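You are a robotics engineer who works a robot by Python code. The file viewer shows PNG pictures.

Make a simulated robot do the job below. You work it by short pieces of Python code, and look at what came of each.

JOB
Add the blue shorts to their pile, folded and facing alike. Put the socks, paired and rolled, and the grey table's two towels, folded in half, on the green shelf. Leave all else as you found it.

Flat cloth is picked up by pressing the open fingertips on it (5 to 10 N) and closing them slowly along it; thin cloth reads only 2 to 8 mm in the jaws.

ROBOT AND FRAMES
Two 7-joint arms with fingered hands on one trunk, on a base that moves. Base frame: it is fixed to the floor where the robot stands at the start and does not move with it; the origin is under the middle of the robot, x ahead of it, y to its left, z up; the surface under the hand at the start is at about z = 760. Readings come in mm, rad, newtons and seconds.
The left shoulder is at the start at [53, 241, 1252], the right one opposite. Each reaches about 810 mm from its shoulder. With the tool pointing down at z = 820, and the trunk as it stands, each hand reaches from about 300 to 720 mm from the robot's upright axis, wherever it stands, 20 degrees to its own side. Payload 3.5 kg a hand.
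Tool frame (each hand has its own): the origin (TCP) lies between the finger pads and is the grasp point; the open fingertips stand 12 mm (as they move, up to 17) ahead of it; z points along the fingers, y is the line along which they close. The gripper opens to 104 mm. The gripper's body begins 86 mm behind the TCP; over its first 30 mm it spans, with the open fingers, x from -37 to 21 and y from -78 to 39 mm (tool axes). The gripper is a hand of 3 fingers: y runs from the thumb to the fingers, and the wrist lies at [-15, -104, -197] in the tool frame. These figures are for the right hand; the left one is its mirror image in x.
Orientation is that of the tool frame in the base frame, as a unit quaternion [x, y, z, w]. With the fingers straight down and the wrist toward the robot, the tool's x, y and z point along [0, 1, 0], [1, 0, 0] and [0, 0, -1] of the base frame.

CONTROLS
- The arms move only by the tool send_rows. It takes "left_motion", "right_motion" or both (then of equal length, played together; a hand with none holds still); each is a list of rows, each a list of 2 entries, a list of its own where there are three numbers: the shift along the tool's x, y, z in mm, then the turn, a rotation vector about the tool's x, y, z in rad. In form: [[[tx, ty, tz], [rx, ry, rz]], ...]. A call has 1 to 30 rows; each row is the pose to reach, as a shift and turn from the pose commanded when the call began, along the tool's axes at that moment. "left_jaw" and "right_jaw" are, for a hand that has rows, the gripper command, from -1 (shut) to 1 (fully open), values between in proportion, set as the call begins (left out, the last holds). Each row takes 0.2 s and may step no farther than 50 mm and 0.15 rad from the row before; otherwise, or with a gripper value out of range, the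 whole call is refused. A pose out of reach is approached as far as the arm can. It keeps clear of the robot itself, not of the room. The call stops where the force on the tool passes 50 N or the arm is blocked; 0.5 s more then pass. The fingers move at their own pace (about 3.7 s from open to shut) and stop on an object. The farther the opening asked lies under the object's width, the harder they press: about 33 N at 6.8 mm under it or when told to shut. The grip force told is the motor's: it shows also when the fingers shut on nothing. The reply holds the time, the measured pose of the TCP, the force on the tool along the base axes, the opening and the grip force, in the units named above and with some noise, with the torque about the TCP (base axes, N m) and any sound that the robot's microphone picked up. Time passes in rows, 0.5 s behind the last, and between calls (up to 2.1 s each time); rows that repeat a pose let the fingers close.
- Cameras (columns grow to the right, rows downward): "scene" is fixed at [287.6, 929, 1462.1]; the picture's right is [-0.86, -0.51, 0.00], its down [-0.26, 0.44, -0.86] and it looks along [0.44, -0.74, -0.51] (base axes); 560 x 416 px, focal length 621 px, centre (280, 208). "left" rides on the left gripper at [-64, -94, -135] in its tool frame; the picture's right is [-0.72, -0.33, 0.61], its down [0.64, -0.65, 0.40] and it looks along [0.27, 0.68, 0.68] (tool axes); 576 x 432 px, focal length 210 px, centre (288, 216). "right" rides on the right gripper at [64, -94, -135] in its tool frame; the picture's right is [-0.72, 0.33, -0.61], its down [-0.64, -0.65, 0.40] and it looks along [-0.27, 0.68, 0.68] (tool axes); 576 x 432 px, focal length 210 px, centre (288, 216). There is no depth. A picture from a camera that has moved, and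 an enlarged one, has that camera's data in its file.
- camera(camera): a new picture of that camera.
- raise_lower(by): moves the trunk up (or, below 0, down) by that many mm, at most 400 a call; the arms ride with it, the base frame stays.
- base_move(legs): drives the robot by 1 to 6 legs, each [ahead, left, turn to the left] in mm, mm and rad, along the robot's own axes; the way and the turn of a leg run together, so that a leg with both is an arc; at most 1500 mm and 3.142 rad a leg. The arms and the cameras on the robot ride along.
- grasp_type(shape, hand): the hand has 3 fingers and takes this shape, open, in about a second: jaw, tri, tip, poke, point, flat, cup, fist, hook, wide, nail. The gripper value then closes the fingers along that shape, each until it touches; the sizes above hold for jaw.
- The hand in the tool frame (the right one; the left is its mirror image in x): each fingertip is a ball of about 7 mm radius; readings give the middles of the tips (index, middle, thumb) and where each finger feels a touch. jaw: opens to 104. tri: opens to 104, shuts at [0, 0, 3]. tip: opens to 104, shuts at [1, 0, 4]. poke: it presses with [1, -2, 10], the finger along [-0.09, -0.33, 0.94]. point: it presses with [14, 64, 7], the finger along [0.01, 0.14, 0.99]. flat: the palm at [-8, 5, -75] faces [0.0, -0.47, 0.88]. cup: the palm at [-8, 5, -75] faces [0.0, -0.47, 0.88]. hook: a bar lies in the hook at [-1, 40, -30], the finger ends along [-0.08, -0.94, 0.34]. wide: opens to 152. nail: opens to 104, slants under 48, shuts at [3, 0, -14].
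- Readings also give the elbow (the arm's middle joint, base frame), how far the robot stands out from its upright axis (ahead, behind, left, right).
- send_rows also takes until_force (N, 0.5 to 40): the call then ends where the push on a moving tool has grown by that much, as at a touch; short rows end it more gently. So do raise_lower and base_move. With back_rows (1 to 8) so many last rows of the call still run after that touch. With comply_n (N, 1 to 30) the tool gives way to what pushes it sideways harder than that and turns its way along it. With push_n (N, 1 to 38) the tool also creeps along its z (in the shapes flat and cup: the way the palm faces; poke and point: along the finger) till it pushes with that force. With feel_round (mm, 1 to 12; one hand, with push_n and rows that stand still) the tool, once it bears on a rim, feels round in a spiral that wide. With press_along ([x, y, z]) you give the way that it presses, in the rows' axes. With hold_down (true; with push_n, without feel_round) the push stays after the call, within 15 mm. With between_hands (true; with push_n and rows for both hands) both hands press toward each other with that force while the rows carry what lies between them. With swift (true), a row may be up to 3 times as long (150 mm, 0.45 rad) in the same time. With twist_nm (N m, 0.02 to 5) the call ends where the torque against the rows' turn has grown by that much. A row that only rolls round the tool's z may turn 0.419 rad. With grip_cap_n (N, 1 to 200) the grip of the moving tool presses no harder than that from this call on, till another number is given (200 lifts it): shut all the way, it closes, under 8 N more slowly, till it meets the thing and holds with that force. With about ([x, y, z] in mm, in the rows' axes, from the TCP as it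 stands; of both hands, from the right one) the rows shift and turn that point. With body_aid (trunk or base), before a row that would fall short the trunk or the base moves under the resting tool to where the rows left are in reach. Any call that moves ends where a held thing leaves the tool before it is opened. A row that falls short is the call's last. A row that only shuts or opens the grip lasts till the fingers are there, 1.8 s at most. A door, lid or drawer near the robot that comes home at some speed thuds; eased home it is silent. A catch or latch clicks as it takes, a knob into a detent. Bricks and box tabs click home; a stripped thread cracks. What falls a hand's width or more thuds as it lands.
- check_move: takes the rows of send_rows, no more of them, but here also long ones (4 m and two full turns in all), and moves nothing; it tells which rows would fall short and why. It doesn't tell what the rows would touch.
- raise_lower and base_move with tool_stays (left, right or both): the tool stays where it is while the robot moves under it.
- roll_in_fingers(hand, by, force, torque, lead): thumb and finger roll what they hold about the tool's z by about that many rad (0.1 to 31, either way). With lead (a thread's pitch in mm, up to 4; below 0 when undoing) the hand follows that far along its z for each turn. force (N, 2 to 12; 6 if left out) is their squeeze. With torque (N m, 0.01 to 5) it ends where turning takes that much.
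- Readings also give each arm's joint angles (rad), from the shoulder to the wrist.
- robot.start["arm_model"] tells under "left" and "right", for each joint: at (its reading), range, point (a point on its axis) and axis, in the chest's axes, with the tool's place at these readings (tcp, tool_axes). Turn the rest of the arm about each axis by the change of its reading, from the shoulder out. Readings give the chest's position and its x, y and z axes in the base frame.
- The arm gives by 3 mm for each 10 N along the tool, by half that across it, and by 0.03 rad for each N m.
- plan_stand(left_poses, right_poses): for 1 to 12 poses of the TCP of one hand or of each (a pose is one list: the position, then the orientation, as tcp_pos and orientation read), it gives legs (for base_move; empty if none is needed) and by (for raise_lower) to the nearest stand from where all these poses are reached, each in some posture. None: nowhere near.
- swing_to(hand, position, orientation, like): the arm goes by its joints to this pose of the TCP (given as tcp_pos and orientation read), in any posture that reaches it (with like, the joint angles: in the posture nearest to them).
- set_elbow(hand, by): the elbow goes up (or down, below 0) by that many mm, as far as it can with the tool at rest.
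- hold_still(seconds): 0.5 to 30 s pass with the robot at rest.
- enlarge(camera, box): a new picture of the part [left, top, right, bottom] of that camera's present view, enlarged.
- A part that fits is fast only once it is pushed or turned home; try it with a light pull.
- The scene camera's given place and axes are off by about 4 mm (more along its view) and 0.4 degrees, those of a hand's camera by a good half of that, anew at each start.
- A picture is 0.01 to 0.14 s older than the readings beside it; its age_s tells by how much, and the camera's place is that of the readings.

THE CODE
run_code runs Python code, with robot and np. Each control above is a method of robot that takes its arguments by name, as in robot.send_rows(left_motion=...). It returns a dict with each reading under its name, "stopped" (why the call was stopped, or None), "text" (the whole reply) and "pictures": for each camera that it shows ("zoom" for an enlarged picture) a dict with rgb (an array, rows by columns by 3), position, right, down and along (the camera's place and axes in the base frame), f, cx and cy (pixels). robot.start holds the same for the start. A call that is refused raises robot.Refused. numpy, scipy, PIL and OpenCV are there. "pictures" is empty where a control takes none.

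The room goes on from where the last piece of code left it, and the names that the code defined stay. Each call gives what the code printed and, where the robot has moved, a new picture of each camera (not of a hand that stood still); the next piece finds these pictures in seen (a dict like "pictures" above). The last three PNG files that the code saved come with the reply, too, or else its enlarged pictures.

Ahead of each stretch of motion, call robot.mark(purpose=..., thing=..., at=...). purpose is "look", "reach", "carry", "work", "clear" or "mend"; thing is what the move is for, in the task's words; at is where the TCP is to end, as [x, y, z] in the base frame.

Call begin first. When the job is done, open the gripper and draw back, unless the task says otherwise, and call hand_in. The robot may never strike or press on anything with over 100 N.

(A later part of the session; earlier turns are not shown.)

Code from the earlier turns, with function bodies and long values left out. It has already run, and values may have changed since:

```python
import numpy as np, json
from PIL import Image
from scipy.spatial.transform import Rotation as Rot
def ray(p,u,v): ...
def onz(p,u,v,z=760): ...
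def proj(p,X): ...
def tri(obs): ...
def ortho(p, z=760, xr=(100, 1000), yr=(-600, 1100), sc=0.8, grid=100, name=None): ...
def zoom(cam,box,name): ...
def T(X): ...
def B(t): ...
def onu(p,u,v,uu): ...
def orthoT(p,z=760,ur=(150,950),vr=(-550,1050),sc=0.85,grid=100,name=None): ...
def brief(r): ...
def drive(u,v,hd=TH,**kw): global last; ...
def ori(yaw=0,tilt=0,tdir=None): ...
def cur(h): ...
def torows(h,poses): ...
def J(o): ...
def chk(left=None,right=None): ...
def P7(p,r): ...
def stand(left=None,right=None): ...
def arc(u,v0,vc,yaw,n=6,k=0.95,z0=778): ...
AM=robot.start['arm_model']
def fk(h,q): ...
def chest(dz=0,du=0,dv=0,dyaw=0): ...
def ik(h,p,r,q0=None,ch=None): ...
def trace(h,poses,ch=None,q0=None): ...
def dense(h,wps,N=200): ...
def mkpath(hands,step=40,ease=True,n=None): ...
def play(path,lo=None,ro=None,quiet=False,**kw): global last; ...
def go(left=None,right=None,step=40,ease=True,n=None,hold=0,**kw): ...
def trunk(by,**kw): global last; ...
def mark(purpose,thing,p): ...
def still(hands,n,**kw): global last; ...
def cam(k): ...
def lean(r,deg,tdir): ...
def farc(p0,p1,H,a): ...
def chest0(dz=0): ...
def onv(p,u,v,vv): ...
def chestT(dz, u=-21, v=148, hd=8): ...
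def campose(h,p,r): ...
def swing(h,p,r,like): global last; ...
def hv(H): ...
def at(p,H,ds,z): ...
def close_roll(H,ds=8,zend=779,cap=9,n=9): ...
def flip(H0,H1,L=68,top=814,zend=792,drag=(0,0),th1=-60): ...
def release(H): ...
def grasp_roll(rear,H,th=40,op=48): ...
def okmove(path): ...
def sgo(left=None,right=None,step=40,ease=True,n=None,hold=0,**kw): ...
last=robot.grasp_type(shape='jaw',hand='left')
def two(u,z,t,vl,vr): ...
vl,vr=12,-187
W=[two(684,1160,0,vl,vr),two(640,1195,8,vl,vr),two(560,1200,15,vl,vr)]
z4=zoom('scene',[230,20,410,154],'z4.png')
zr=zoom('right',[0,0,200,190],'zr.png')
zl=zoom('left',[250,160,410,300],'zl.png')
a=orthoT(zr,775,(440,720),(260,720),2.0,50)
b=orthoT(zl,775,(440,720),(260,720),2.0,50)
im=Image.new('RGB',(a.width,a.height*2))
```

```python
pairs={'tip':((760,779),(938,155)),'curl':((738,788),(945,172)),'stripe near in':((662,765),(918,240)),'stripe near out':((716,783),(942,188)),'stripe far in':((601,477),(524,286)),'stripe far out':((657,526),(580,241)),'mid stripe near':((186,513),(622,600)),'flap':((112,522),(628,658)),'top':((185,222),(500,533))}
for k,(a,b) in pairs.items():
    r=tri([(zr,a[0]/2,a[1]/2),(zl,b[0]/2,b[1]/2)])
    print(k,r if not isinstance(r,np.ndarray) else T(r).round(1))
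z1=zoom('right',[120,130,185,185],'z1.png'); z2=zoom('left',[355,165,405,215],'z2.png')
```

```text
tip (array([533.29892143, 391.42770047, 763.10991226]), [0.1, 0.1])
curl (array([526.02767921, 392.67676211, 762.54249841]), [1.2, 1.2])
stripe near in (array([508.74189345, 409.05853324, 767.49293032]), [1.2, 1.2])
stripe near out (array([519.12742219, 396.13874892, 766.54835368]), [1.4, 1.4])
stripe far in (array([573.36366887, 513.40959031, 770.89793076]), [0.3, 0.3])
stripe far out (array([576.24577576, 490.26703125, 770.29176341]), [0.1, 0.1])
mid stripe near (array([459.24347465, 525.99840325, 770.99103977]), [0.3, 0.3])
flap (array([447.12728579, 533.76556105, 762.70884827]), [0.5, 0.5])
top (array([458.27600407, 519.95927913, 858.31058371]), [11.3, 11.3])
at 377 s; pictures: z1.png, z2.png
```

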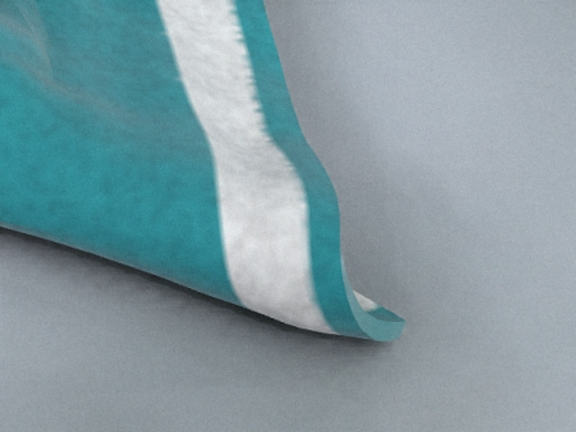

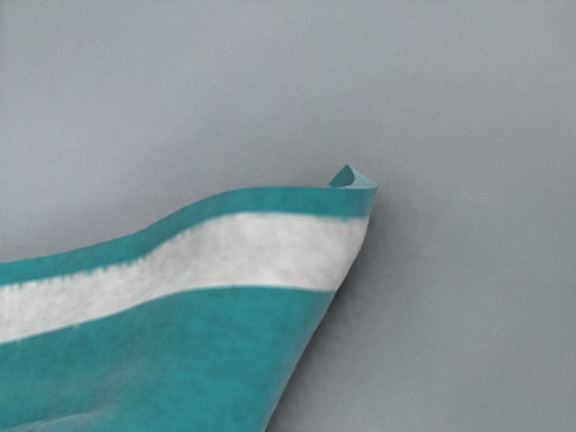

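```python
A0=np.array([579,337,771.])
poses=[(np.array([540,370,880.]),ori(10)),(A0,ori(15)),(np.array([565,280,850.]),ori(0)),(np.array([535,200,960.]),ori(-30)),(np.array([490,170,1100.]),ori(-65)),(np.array([480,165,1205.]),ori(-90,15,0))]
trace('left',poses)
print(AM['left']['range'])
ps=cam('scene')
for p in ([480,165,1205],[480,165,780],[480,100,960],[400,165,960]): print(p,proj(ps,B(p)))
trace('right',[(np.array([400,-60,1000.]),ori(10,25,90)),(np.array([470,100,960.]),ori(0,55,90)),(np.array([470,100,960.]),ori(30,55,120)),(np.array([470,100,960.]),ori(-40,55,50))])
```

```text
left [540. 370. 880.] err 0.0 q [ 0.44  0.51 -0.71  1.59  0.14 -1.15  0.9 ] elb [ 198.  515. 1096.] wr [ 434.  367. 1077.]
  left [579. 337. 771.] err 0.0 q [ 0.58  0.19 -0.78  0.87 -0.07 -0.78  1.05] elb [ 242.  421. 1091.] wr [474. 325. 968.]
  left [565. 280. 850.] err 0.0 q [ 0.57  0.31 -0.85  1.31  0.12 -1.01  0.83] elb [ 235.  455. 1094.] wr [ 461.  295. 1047.]
  left [535. 200. 960.] err 0.0 q [ 0.73  0.37 -0.94  1.64  0.51 -1.17  0.42] elb [ 267.  473. 1125.] wr [ 452.  265. 1157.]
  left [ 490.  170. 1100.] err 0.0 q [ 0.97  0.39 -0.85  1.8   1.07 -1.41 -0.08] elb [ 313.  479. 1180.] wr [ 460.  271. 1297.]
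  left [ 480.  165. 1205.] err 0.0 q [ 1.18  0.37 -0.8   1.86  1.28 -1.54 -0.43] elb [ 343.  472. 1235.] wr [ 443.  269. 1399.]
[[-1.15192, 2.96706], [-0.40143, 2.56563], [-2.56563, 2.56563], [0.03491, 2.51327], [-2.86234, 2.86234], [-2.00713, 2.00713], [-3.00197, 3.00197]]
[480, 165, 1205] (array([463.39256203,  99.92177756]), np.float64(721.4608833729197))
[480, 165, 780] (array([421.26109089, 367.88551326]), np.float64(936.6383833729197))
[480, 100, 960] (array([444.69616154, 246.3519369 ]), np.float64(897.2842965695239))
[400, 165, 960] (array([497.59532245, 284.84629349]), np.float64(819.0846481250237))
  right [ 400.  -60. 1000.] err 0.0 q [ 0.54  1.29 -1.09  2.26  0.53 -0.57  1.24] elb [ 130. -379. 1250.] wr [ 300. -173. 1165.]
  right [470. 100. 960.] err 0.0 q [ 0.46  0.7  -1.03  1.79  0.53 -0.35  1.38] elb [ 181. -272. 1120.] wr [ 366.  -70. 1061.]
  right [470. 100. 960.] err 0.1 q [ 0.51  0.46 -0.68  1.38  1.64 -0.92 -0.08] elb [ 212. -214. 1100.] wr [ 465. -100. 1061.]
  right [470. 100. 960.] err 0.0 q [-0.3  -0.37 -0.19  1.95 -0.23 -0.56  0.97] elb [1.000e+00 1.900e+01 1.067e+03] wr [ 281.   37. 1061.]
at 377 s; pictures: none, as the robot has not moved
```

```python
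mark('reach','teal towel',A0)
sgo(left=[(np.array([535,375,880.]),ori(10)),(np.array([577,338,810.]),ori(15)),(np.array([579,337,780.]),ori(15))],
    right=[(np.array([425,50,965.]),ori(10,5,90)),(np.array([410,-10,970.]),ori(15,10,90)),(np.array([405,-20,972.]),ori(15,10,90))],step=30,lo=34,ro=40)
still(['left'],6,push_n=6)
z2=zoom('left',[240,200,370,310],'z2.png')
```

```text
t 379.6 stopped: None
  left T [578.1 336.5 779.8] z [-0. -0. -1.] y [ 0.97  0.26 -0.  ] F [ 0.6 -1.  -1.1] open 32.7 grip 0.0 elbow [ 237.  424. 1087.] q [ 0.56  0.19 -0.73  0.93 -0.07 -0.83  1.01]
  right T [405.1 -20.3 972.9] z [-0.01  0.17 -0.98] y [0.97 0.26 0.04] F [ 0.6 -0.1  0.4] open 37.3 grip 0.0 elbow [ 176. -340. 1195.] q [ 0.63  1.02 -1.17  2.26  0.4  -0.99  1.12]
t 381.1 stopped: None
  left T [579.9 336.6 772.7] z [ 0.  0. -1.] y [0.97 0.26 0.  ] F [-1.   0.8  5.9] open 35.3 grip 0.0 elbow [ 239.  418. 1089.] q [ 0.57  0.17 -0.73  0.87 -0.09 -0.78  1.02]
  right T [404.8 -20.3 972.8] z [-0.01  0.17 -0.98] y [0.97 0.26 0.04] F [ 0.6 -0.1  0.3] open 37.3 grip 0.0 elbow [ 176. -340. 1194.] q [ 0.63  1.02 -1.17  2.26  0.4  -0.99  1.12]
at 381 s; pictures: scene, right, left, z2.png
```

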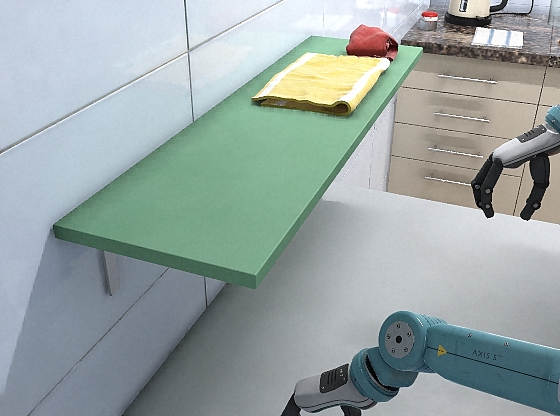

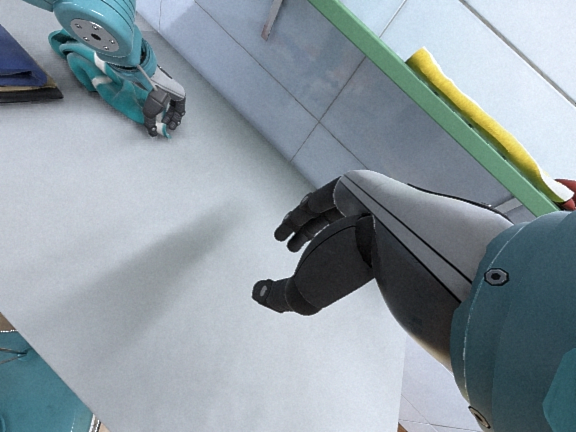

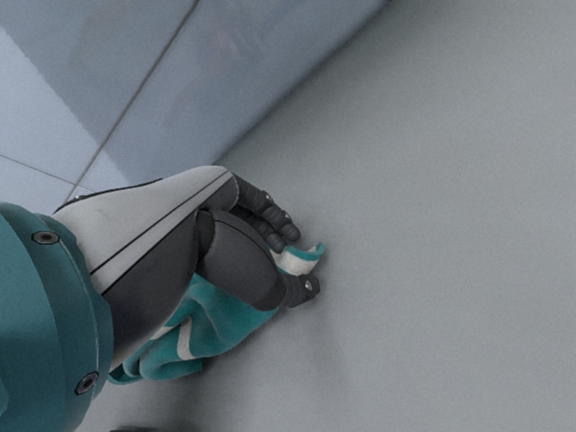

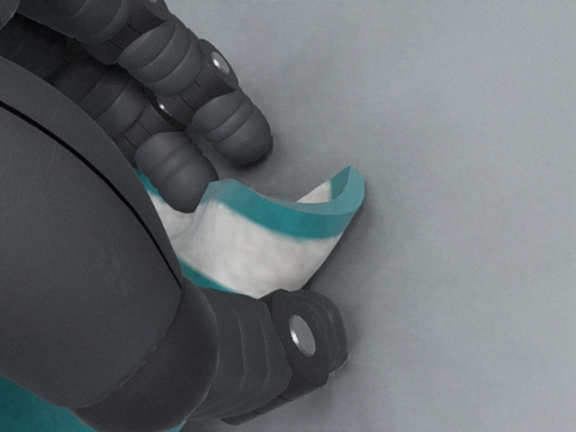

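```python
still(['left'],7,push_n=6,left_jaw=-1)
z2=zoom('left',[240,200,370,310],'z2.png')
```

```text
t 384.5 stopped: None
  left T [579.6 335.6 773.1] z [ 0.  0. -1.] y [0.97 0.26 0.  ] F [0.  0.1 5.5] open 0.0 grip 32.7 elbow [ 239.  418. 1089.] q [ 0.57  0.17 -0.73  0.87 -0.09 -0.79  1.02]
  right T [404.9 -20.4 972.9] z [-0.01  0.17 -0.98] y [0.97 0.26 0.04] F [0.5 0.1 0.1] open 37.3 grip 0.0 elbow [ 176. -340. 1194.] q [ 0.63  1.02 -1.17  2.26  0.4  -0.99  1.12]
at 385 s; pictures: scene, left, z2.png
```

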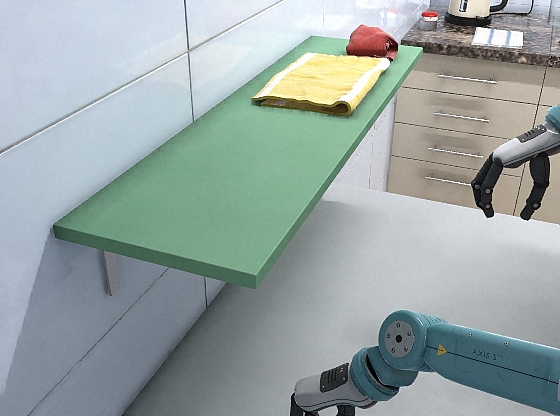

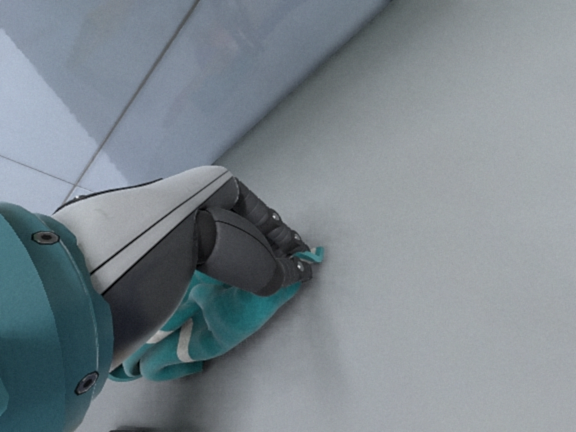

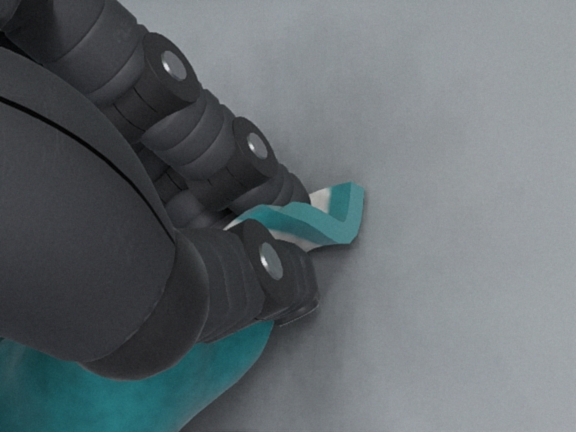

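```python
mark('work','teal towel',[480,165,1205])
sgo(left=[(np.array([577,315,800.]),ori(12)),(np.array([568,255,855.]),ori(0)),(np.array([540,190,960.]),ori(-30)),(np.array([495,168,1100.]),ori(-65,5,0)),(np.array([480,165,1205.]),ori(-90,15,0))],step=28,hold=3)
pr=cam('right'); Image.fromarray(pr['rgb']).resize((1152,864),Image.LANCZOS).save('r.png')
z1=zoom('scene',[330,70,560,400],'z1.png')
```

```text
t 389.9 stopped: None
  left T [ 479.5  165.9 1201.8] z [ 0.26 -0.   -0.97] y [ 0. -1.  0.] F [ 0.6 -0.3 -0.4] open 0.0 grip 33.2 elbow [ 341.  474. 1232.] q [ 1.17  0.37 -0.8   1.86  1.28 -1.54 -0.42]
  right T [405.3 -20.3 972.8] z [-0.01  0.17 -0.98] y [0.97 0.26 0.04] F [0.8 0.5 0.5] open 37.3 grip 0.0 elbow [ 176. -340. 1195.] q [ 0.63  1.02 -1.17  2.26  0.4  -0.99  1.12]
at 391 s; pictures: scene, left, r.png, z1.png
```

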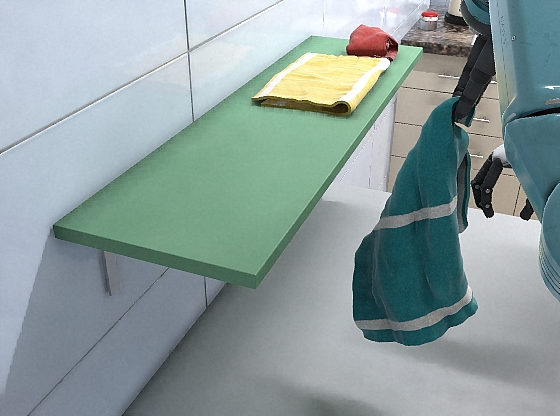

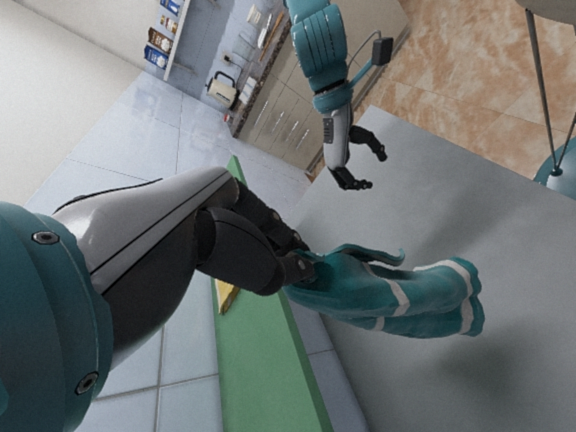

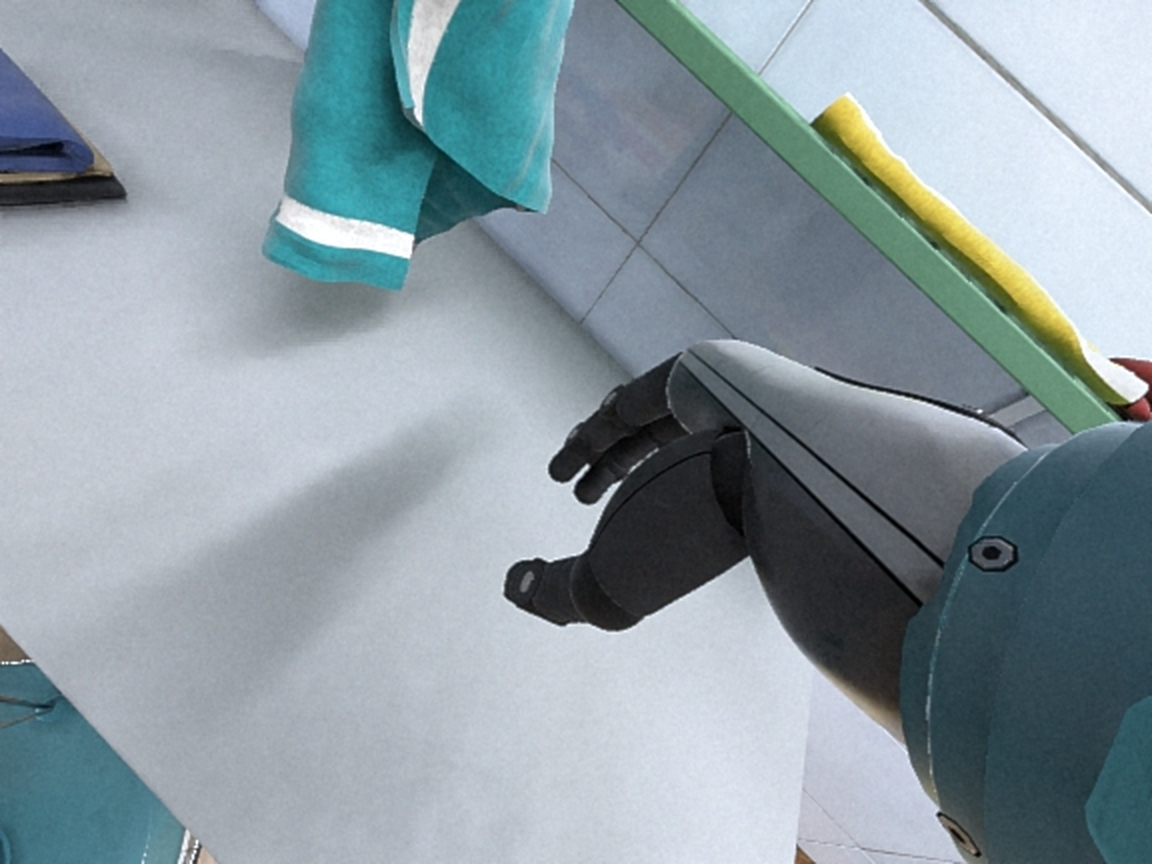

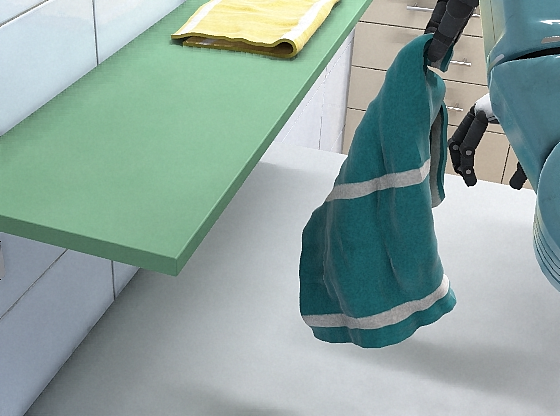

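```python
zs=zoom('scene',[400,130,520,260],'zs.png'); zl=zoom('left',[300,220,450,330],'zl.png'); zr=zoom('right',[140,0,300,120],'zr.png')
for n,p in (('zs',zs),('zl',zl),('zr',zr)): Image.fromarray(p['rgb']).resize((p['rgb'].shape[1]*2,p['rgb'].shape[0]*2),Image.LANCZOS).save(n+'.png')
```

```text
at 394 s; pictures: zs.png, zl.png, zr.png
```

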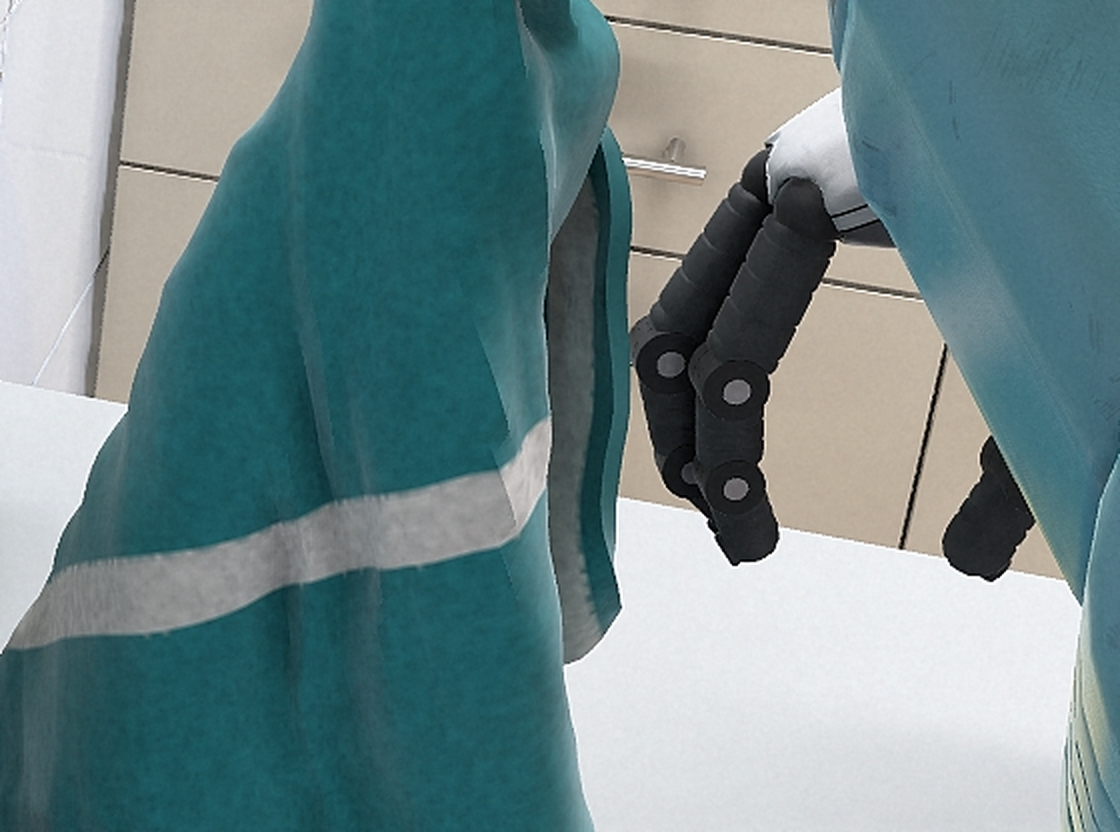

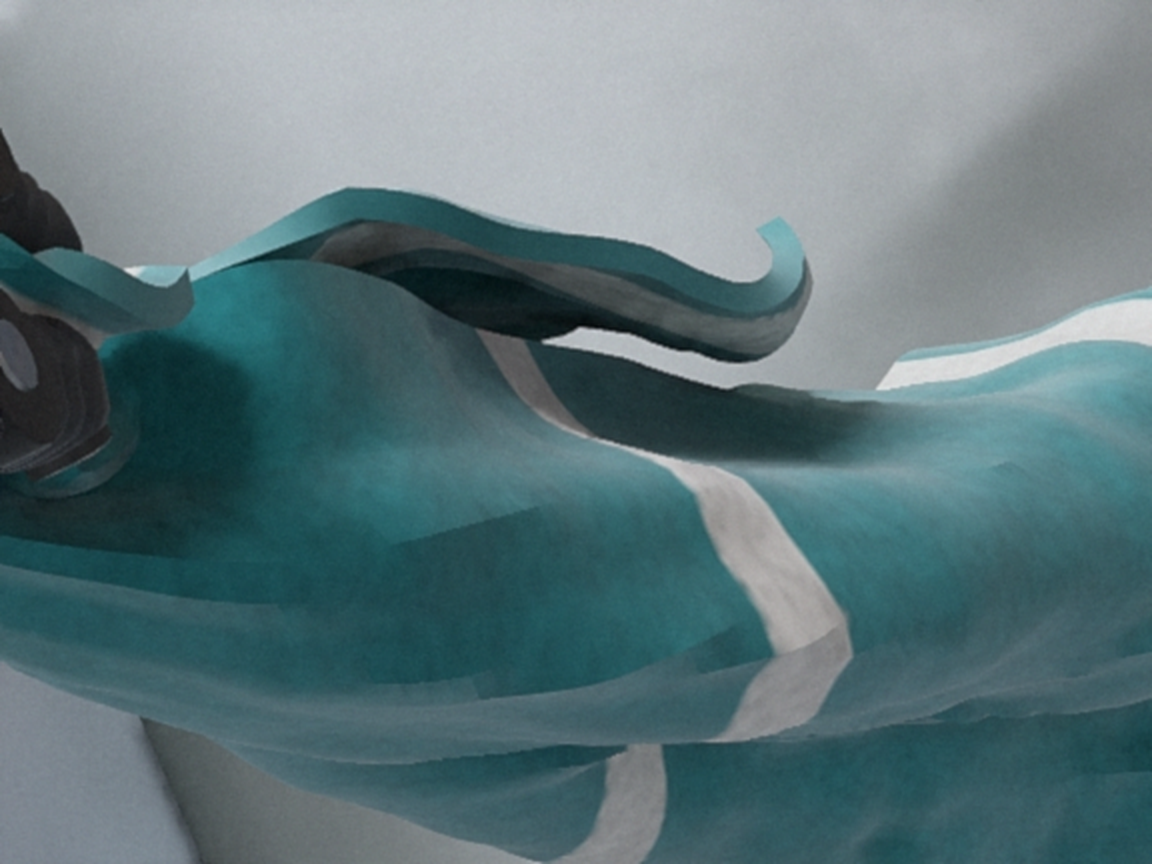

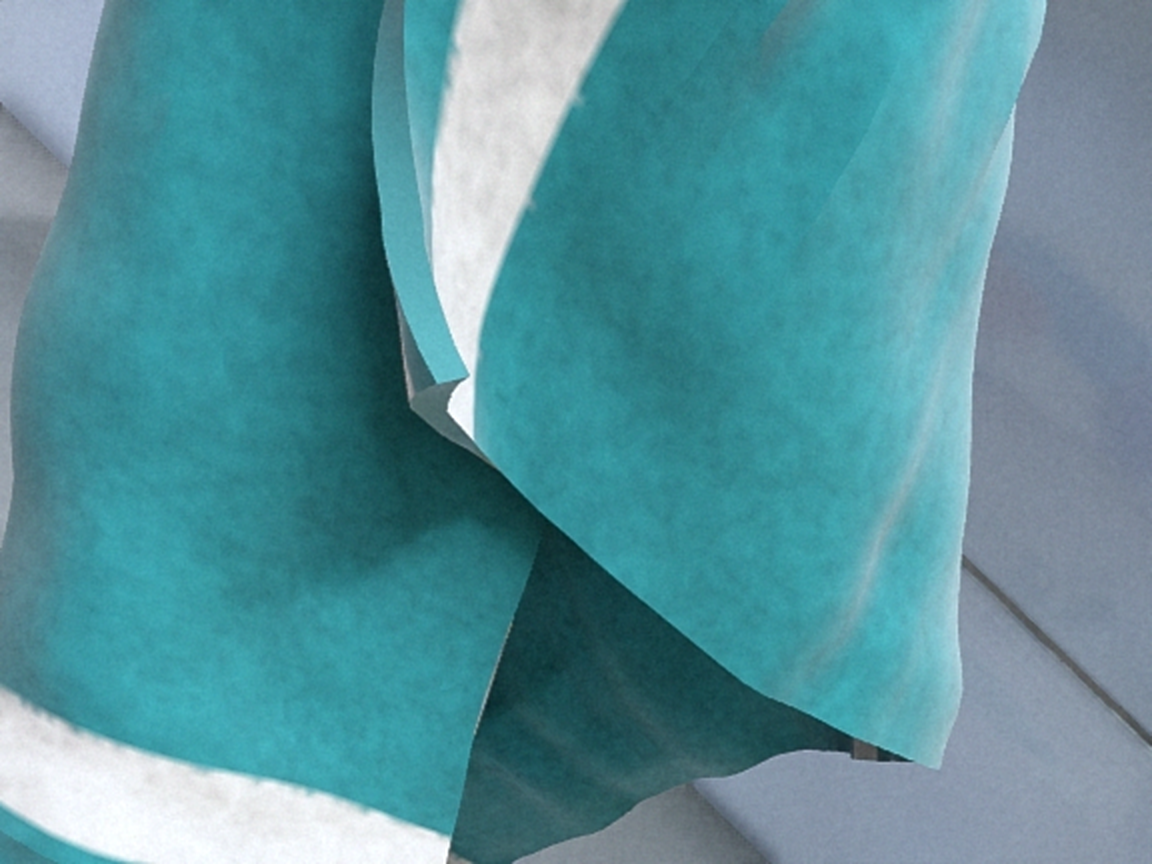

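```python
def t3(*obs):
    X,e=tri([(p,x/2,y/2) for p,x,y in obs]); return T(X).round(1),e
print('corner',t3((zl,770,224),(zr,453,380)), t3((zl,770,224),(zs,620,605)), t3((zr,453,380),(zs,620,605)))
print('curl bottom',t3((zl,770,300),(zr,412,402)))
# dense curve matching of the short edge between left and right views
eL=np.array([(350,205),(420,212),(500,235),(600,255),(680,283),(740,297),(785,278),(787,245),(770,224)])
eR=np.array([(395,5),(389,100),(400,200),(418,290),(440,345),(453,380)])
from scipy.interpolate import interp1d
def dens(e,n=200):
    s=np.r_[0,np.cumsum(np.linalg.norm(np.diff(e,axis=0),axis=1))]; return interp1d(s,e,axis=0)(np.linspace(0,s[-1],n))
dL=dens(eL)
for x,y in eR:
    res=[t3((zl,a,b),(zr,x,y)) for a,b in dL]; i=int(np.argmin([r[1][0] for r in res])); print((x,y),dL[i].round(),res[i])
eS=np.array([(612,140),(620,250),(615,400),(608,520),(620,605)])
for x,y in eS:
    res=[t3((zl,a,b),(zs,x,y)) for a,b in dL]; i=int(np.argmin([r[1][0] for r in res])); print('S',(x,y),dL[i].round(),res[i])
print('C',t3((zr,*(np.array([0,0]))),(zl,0,0)) and '', T(tri([(pr,402/2,290/2),(seen['left'],455,257)])[0]).round())
```

```text
corner (array([ 453.6,  146.3, 1031.1]), [0.6, 0.6]) (array([ 451.1,  147.7, 1032.5]), [1.7, 1.7]) (array([ 450.8,  144.4, 1031.4]), [1.6, 1.6])
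curl bottom (array([ 461.5,  155.3, 1023.5]), [2.7, 2.7])
(np.int64(395), np.int64(5)) [758. 290.] (array([ 454.7,  163.6, 1057.2]), [0.1, 0.1])
(np.int64(389), np.int64(100)) [770. 224.] (array([ 447.9,  155.1, 1052.3]), [0.0, 0.0])
(np.int64(400), np.int64(200)) [781. 280.] (array([ 455. ,  159. , 1042.1]), [0.0, 0.0])
(np.int64(418), np.int64(290)) [781. 280.] (array([ 457. ,  156.3, 1034.9]), [0.0, 0.0])
(np.int64(440), np.int64(345)) [772. 284.] (array([ 459.7,  154.3, 1030.5]), [0.1, 0.1])
(np.int64(453), np.int64(380)) [767. 286.] (array([ 461.3,  152.9, 1027.6]), [0.1, 0.1])
S (np.int64(612), np.int64(140)) [360. 206.] (array([ 466. ,  151.7, 1135.3]), [0.0, 0.0])
S (np.int64(620), np.int64(250)) [495. 234.] (array([ 460.8,  157.5, 1115.5]), [0.0, 0.0])
S (np.int64(615), np.int64(400)) [654. 274.] (array([ 456.5,  163.7, 1086.5]), [0.0, 0.0])
S (np.int64(608), np.int64(520)) [758. 290.] (array([ 453.8,  164.8, 1060.5]), [0.0, 0.0])
S (np.int64(620), np.int64(605)) [786. 244.] (array([ 450.7,  153. , 1035.6]), [1.5, 1.5])
C  [448. 150. 930.]
at 394 s; pictures: none, as the robot has not moved
```

```python
RL=ori(-20,15,70); RR=ori(-20,60,70)
zR=T(RR.as_matrix()[:,2]); G=np.array([481,147,1046.]); PG=G-60*zR
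print(zR,PG)
trace('left',[(np.array([480,165,1205.]),ori(-55,15,35)),(np.array([480,165,1205.]),RL)])
trace('right',[(np.array([435,30,1040.]),ori(0,35,80)),(PG,RR),(G,RR),(np.array([420,40,1090.]),ori(-10,30,80)),(np.array([330,0,1110.]),ori(0,10,90))])
chk(left=[(np.array([480,165,1205.]),RL)]*3,right=[(np.array([435,30,1040.]),ori(0,35,80)),(PG,RR),(G,RR)]);
```

```text
[ 0.29619813  0.81379768 -0.5       ] [ 463.22811204   98.17213912 1076.        ]
  left [ 480.  165. 1205.] err 0.0 q [ 1.17  0.28 -0.86  2.01  0.85 -1.74  0.23] elb [ 347.  447. 1229.] wr [ 390.  230. 1400.]
  left [ 480.  165. 1205.] err 0.0 q [ 1.37  0.2  -1.11  1.95  0.71 -1.98  0.9 ] elb [ 366.  418. 1276.] wr [ 369.  166. 1400.]
  right [ 435.   30. 1040.] err 0.0 q [ 0.51  0.97 -0.96  2.31  0.35 -0.89  1.51] elb [ 168. -331. 1175.] wr [ 312.  -91. 1183.]
  right [ 463.   98. 1076.] err 0.0 q [ 0.28  0.62 -0.77  2.26  0.03 -0.89  1.87] elb [ 147. -255. 1093.] wr [ 304.  -34. 1162.]
  right [ 481.  147. 1046.] err 0.0 q [ 0.31  0.44 -0.85  2.07 -0.08 -0.86  1.86] elb [ 160. -205. 1071.] wr [ 322.   15. 1132.]
  right [ 420.   40. 1090.] err 0.0 q [ 0.58  0.78 -0.83  2.46  0.45 -1.43  1.55] elb [ 201. -294. 1152.] wr [ 298.  -52. 1253.]
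  right [ 330.    0. 1110.] err 62.6 q [ 0.99  0.79 -1.06  2.49  0.79 -1.75  1.44] elb [ 263. -292. 1214.] wr [ 298.  -30. 1306.]
every row is in reach
left fingertips at the last pose, as now bent (base frame): [[454.0, 224.0, 1199.0], [456.0, 240.0, 1204.0], [440.0, 233.0, 1201.0]]
right fingertips at the last pose, as now bent (base frame): [[483.0, 214.0, 1048.0], [481.0, 205.0, 1034.0], [428.0, 221.0, 1043.0]]
at 394 s; pictures: scene
```

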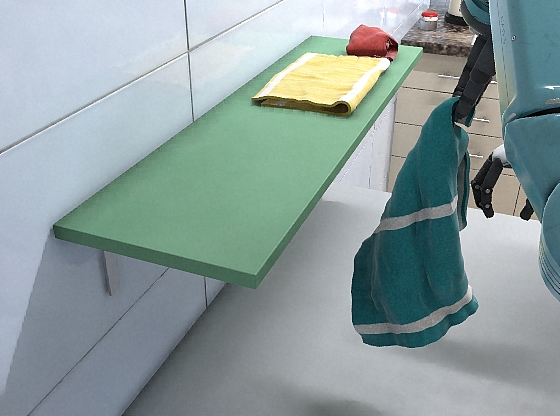

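```python
RL=ori(-35,15,55); RR=ori(-35,60,55); AL=np.array([490,165,1195.])
rel=Rot.from_rotvec([0,0,np.radians(55)]).apply([-17.5,-8,-156])
G=AL+rel; zR=T(RR.as_matrix()[:,2]); PG=G-60*zR; print(G,PG)
trace('left',[(AL,RL)]); trace('right',[(np.array([430,35,1030.]),ori(-10,35,70)),(PG,RR),(G,RR)])
mark('reach','teal towel',G)
sgo(left=[(np.array([485,165,1199.]),ori(-62,15,28)),(AL,RL)],right=[(np.array([430,35,1030.]),ori(-10,35,70)),(PG,RR)],step=22,ro=26,hold=3)
zs=zoom('scene',[390,130,530,280],'zs.png'); zl=zoom('left',[300,200,470,330],'zl.png'); zr=zoom('right',[150,150,390,330],'zr.png')
for n,p in (('zs',zs),('zl',zl),('zr',zr)): Image.fromarray(p['rgb']).resize((p['rgb'].shape[1]*2,p['rgb'].shape[0]*2),Image.LANCZOS).save(n+'.png')
```

```text
[ 486.51562872  146.07622773 1039.        ] [ 456.71172282  103.51183894 1069.        ]
  left [ 490.  165. 1195.] err 0.0 q [ 1.17  0.19 -0.91  1.97  0.62 -1.9   0.5 ] elb [ 351.  419. 1225.] wr [ 384.  195. 1390.]
  right [ 430.   35. 1030.] err 0.0 q [ 0.41  0.86 -0.94  2.35  0.11 -1.09  1.67] elb [ 159. -310. 1144.] wr [ 288.  -62. 1173.]
  right [ 457.  104. 1069.] err 0.0 q [ 0.21  0.46 -0.87  2.28 -0.37 -1.16  2.07] elb [ 133. -211. 1066.] wr [ 269.   17. 1155.]
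  right [ 487.  146. 1039.] err 0.0 q [ 0.27  0.32 -0.92  2.05 -0.44 -1.08  2.1 ] elb [ 151. -168. 1056.] wr [ 299.   60. 1125.]
t 398.2 stopped: None
  left T [ 490.3  165.4 1194.7] z [ 0.15  0.21 -0.97] y [ 0.82 -0.58  0.  ] F [ 0.2  0.1 -1. ] open 0.0 grip 32.9 elbow [ 356.  437. 1250.] q [ 1.26  0.26 -1.02  1.97  0.71 -1.82  0.6 ]
  right T [ 455.7  104.1 1068.3] z [ 0.49  0.71 -0.5 ] y [ 0.82 -0.57 -0.  ] F [ 2.1 -2.4  1.4] open 24.4 grip 0.0 elbow [ 139. -216. 1070.] q [ 0.24  0.48 -0.91  2.28 -0.37 -1.17  2.11]
at 399 s; pictures: scene, right, left, zs.png, zl.png, zr.png
```

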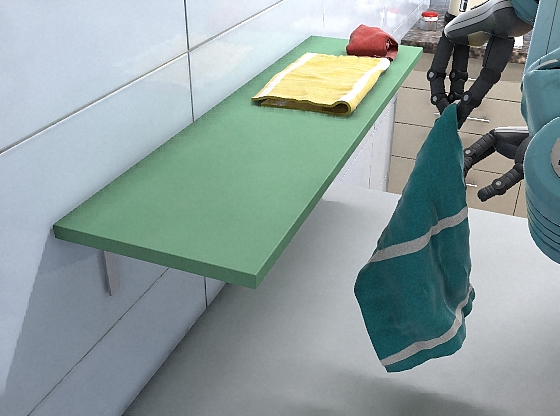

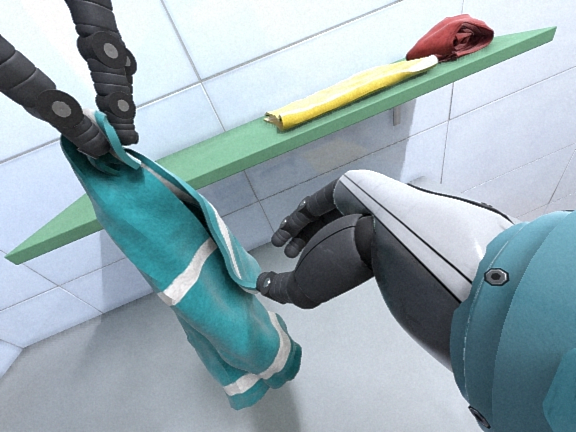

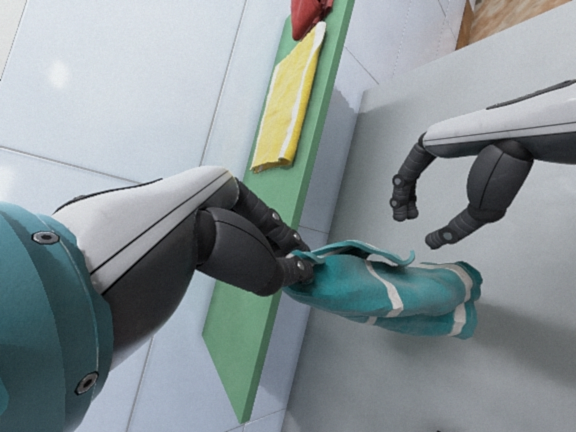

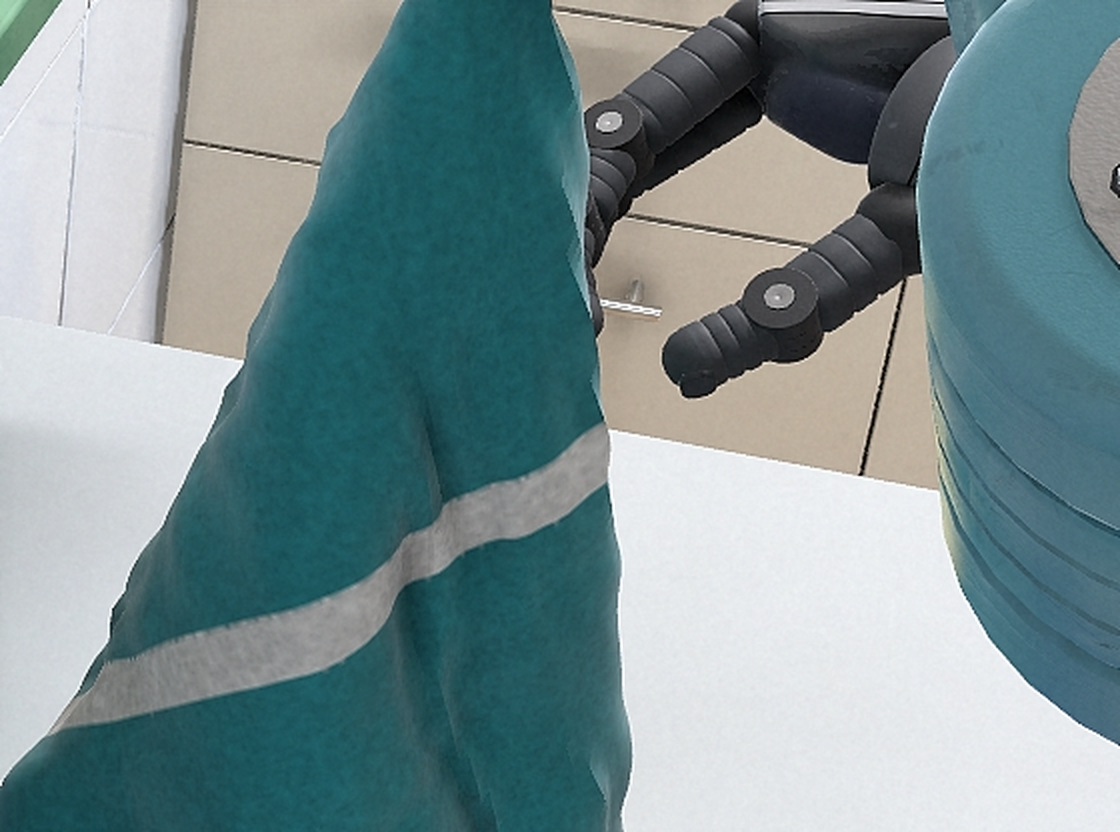

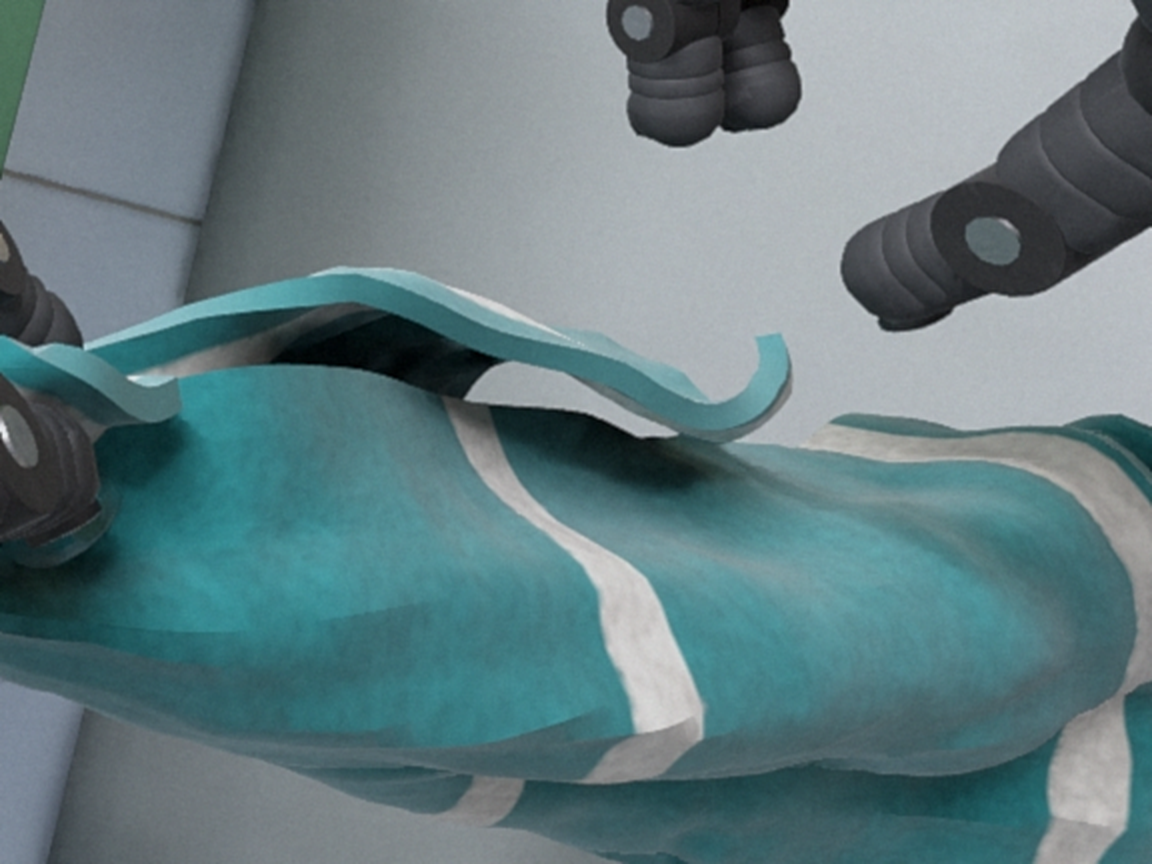

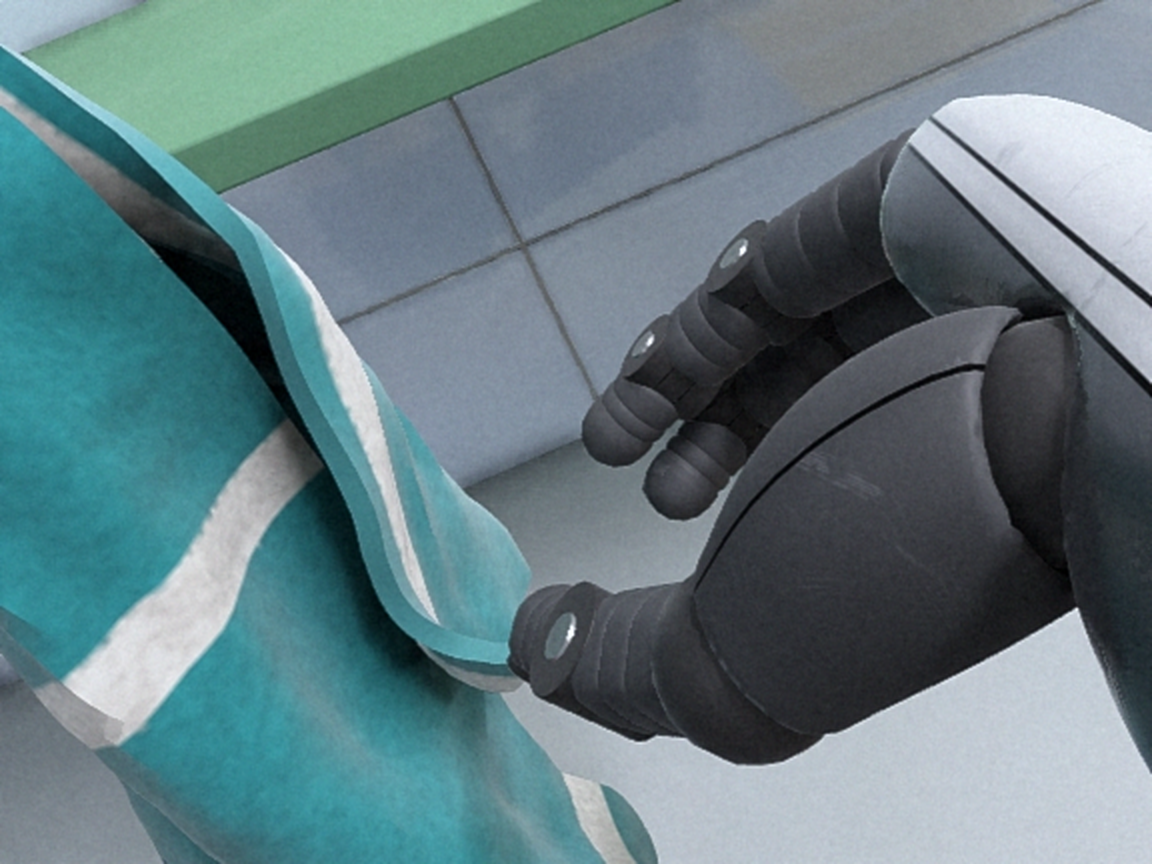

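```python
pR,rR=cur('right')
def tool(X): return rR.inv().apply(B(X)-B(pR)).round(1)
def match(eL,eR,name):
    dL=dens(np.array(eL),300)
    for x,y in eR:
        res=[t3((zl,a,b),(zr,x,y)) for a,b in dL]; es=np.array([r[1][0] for r in res]); i=int(np.argmin(es)); j=np.where(es<es.min()+.15)[0]
        print(name,(x,y),dL[i].round(),res[i],'tool',tool(res[i][0]),'span',dL[j[0]].round(),dL[j[-1]].round())
match([(200,318),(345,288),(420,300),(500,340),(580,362),(650,400),(710,416),(755,400),(773,365),(768,338)],[(245,240),(290,370),(345,470),(380,570),(420,630),(470,650),(505,655)],'edge')
print('mid stripe at long edge',(r:=t3((zl,445,398),(zr,290,420))),tool(r[0]))
print('mid stripe at long edge2',(r:=t3((zl,490,405),(zr,325,467))),tool(r[0]))
print('mid stripe crease',(r:=t3((zl,700,715),(zr,124,720))),tool(r[0]))
match([(445,398),(500,470),(560,545),(600,590),(632,735)],[(250,460),(200,535),(130,610),(65,680)],'stripe top')
match([(490,405),(520,480),(580,535),(650,578),(700,700)],[(280,515),(245,570),(225,630),(170,690)],'stripe bot')
```

```text
edge (245, 240) [320. 293.] (array([ 496.4,  145. , 1126.4]), [0.0, 0.0]) tool [78.8 10.  20. ] span [298. 298.] [348. 288.]
edge (290, 370) [489. 335.] (array([ 476.5,  144.4, 1110.6]), [0.0, 0.0]) tool [59.1 -6.  17.7] span [487. 334.] [489. 335.]
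edge (345, 470) [581. 362.] (array([ 472.2,  145.2, 1090.6]), [0.0, 0.0]) tool [40.9 -9.9 26.2] span [579. 362.] [583. 363.]
edge (380, 570) [671. 406.] (array([ 466.1,  148.5, 1071.8]), [0.0, 0.0]) tool [ 24.3 -16.8  34.9] span [669. 405.] [771. 370.]
edge (420, 630) [711. 416.] (array([ 467.4,  149.4, 1053.2]), [0.6, 0.6]) tool [  8.9 -16.2  45.5] span [709. 416.] [756. 399.]
edge (470, 650) [703. 414.] (array([ 480.3,  149.9, 1027.9]), [0.0, 0.0]) tool [-9.1 -5.9 64.9] span [700. 413.] [759. 393.]
edge (505, 655) [673. 406.] (array([ 497.7,  150.8, 1002.1]), [0.0, 0.0]) tool [-26.    7.9  87.1] span [671. 406.] [770. 372.]
mid stripe at long edge (array([ 493.8,  157. , 1090.8]), [0.3, 0.3]) [52.2  1.1 45.1]
mid stripe at long edge2 (array([ 493. ,  156.7, 1078.1]), [0.3, 0.3]) [40.8  0.6 50.9]
mid stripe crease (array([ 449.7,  190.6, 1078.2]), [0.9, 0.9]) [ 42.4 -54.3  53.6]
stripe top (250, 460) [482. 446.] (array([ 483.8,  162.8, 1092.7]), [0.0, 0.0]) tool [ 53.3 -10.4  43.3] span [481. 445.] [484. 448.]
stripe top (200, 535) [547. 529.] (array([ 471. ,  171.8, 1091.1]), [0.0, 0.0]) tool [ 52.  -26.1  44.2] span [547. 528.] [548. 530.]
stripe top (130, 610) [607. 623.] (array([ 458.5,  181.4, 1092.1]), [0.0, 0.0]) tool [ 53.2 -41.8  44.4] span [607. 621.] [607. 624.]
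stripe top (65, 680) [629. 722.] (array([ 454.2,  194.5, 1087.7]), [0.0, 0.0]) tool [ 53.6 -52.8  53.8] span [629. 721.] [630. 725.]
stripe bot (280, 515) [516. 469.] (array([ 486.1,  166.2, 1077. ]), [0.0, 0.0]) tool [ 41.8 -10.5  54.8] span [515. 468.] [516. 470.]
stripe bot (245, 570) [571. 527.] (array([ 474.5,  172. , 1077.4]), [0.0, 0.0]) tool [ 41.2 -23.3  53. ] span [570. 526.] [573. 528.]
stripe bot (225, 630) [641. 573.] (array([ 462.4,  174.9, 1076.7]), [0.0, 0.0]) tool [ 38.3 -34.9  49.4] span [639. 571.] [642. 573.]
stripe bot (170, 690) [679. 650.] (array([ 454.5,  183.8, 1076.5]), [0.0, 0.0]) tool [ 39.5 -46.5  52. ] span [679. 649.] [680. 652.]
at 399 s; pictures: none, as the robot has not moved
```

```python
d55=np.array([np.cos(np.radians(55)),np.sin(np.radians(55)),0]); l55=np.array([d55[1],-d55[0],0])
for px,zz in (((768,338),1020),((768,338),1025),((768,338),1030),((773,365),1027),((755,400),1032),((755,400),1040),((711,416),1050),((671,406),1068)):
    X=onz(zl,px[0]/2,px[1]/2,zz); Xt=T(X)
    print(px,Xt.round(1),'depth',round(Xt@d55,1),'lat',round(Xt@l55,1),'in right',(proj(zr,X)[0]*2).round(),'tool',tool(Xt))
print('tcp depth',pR@d55,'lat',pR@l55)
# thumb tip as the left camera sees it, against the told place
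th=pR+T(rR.apply(last['right_fingertips'][2])); print(th,(proj(zl,B(th))[0]*2).round())
th=pR+T(rR.apply(last['right_fingertips'][0])); print(th,(proj(zl,B(th))[0]*2).round())
```

```text
(768, 338) [ 475.5  132.8 1020. ] depth 381.5 lat 313.3 in right [560. 656.] tool [-24.3  -0.1  54.4]
(768, 338) [ 473.4  132.9 1025. ] depth 380.4 lat 311.6 in right [552. 651.] tool [-20.5  -1.8  50.9]
(768, 338) [ 471.4  133.  1030. ] depth 379.4 lat 309.8 in right [544. 645.] tool [-16.7  -3.6  47.5]
(773, 365) [ 470.8  137.6 1027. ] depth 382.7 lat 306.7 in right [530. 665.] tool [-17.6  -6.7  51.9]
(755, 400) [ 470.3  144.6 1032. ] depth 388.2 lat 302.3 in right [489. 667.] tool [-10.5 -11.1  54.2]
(755, 400) [ 467.1  144.5 1040. ] depth 386.3 lat 299.7 in right [475. 657.] tool [ -4.6 -13.7  48.5]
(711, 416) [ 469.2  149.  1050. ] depth 391.2 lat 298.9 in right [430. 629.] tool [  6.5 -14.5  47.8]
(671, 406) [ 467.8  148.7 1068. ] depth 390.1 lat 297.9 in right [389. 577.] tool [ 21.5 -15.5  37.8]
tcp depth 346.65563656359734 lat 313.60223155884455
[ 440.12430402  118.27299295 1066.48906382] [906. 263.]
[ 475.73858731   98.02123706 1071.60562604] [683.  99.]
at 399 s; pictures: none, as the robot has not moved
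```

```python
RR=ori(-50,60,40); zR=T(RR.as_matrix()[:,2]); G=391*d55+306*l55+np.array([0,0,1039.])
print(G)
sgo(right=[(G-32*zR,RR),(G,RR)],step=12,hold=1)
zl=zoom('left',[340,200,470,300],'zl.png'); zr=zoom('right',[200,190,360,310],'zr.png')
for n,p in (('zl',zl),('zr',zr)): Image.fromarray(p['rgb']).resize((p['rgb'].shape[1]*2,p['rgb'].shape[0]*2),Image.LANCZOS).save(n+'.png')
```

```text
[ 474.92891217  144.77405979 1039.        ]
t 401.8 stopped: None
  left T [ 490.2  165.2 1194.7] z [ 0.15  0.21 -0.97] y [ 0.82 -0.58  0.  ] F [ 0.4 -0.2 -1. ] open 0.0 grip 32.4 elbow [ 356.  437. 1250.] q [ 1.26  0.26 -1.02  1.97  0.72 -1.82  0.6 ]
  right T [ 475.3  144.5 1039.5] z [ 0.67  0.56 -0.5 ] y [ 0.64 -0.77  0.  ] F [ 2.1 -1.8  0.7] open 24.4 grip 0.0 elbow [ 135. -121. 1044.] q [ 0.22  0.16 -0.98  2.01 -0.74 -1.32  2.24]
at 402 s; pictures: scene, right, zl.png, zr.png
```

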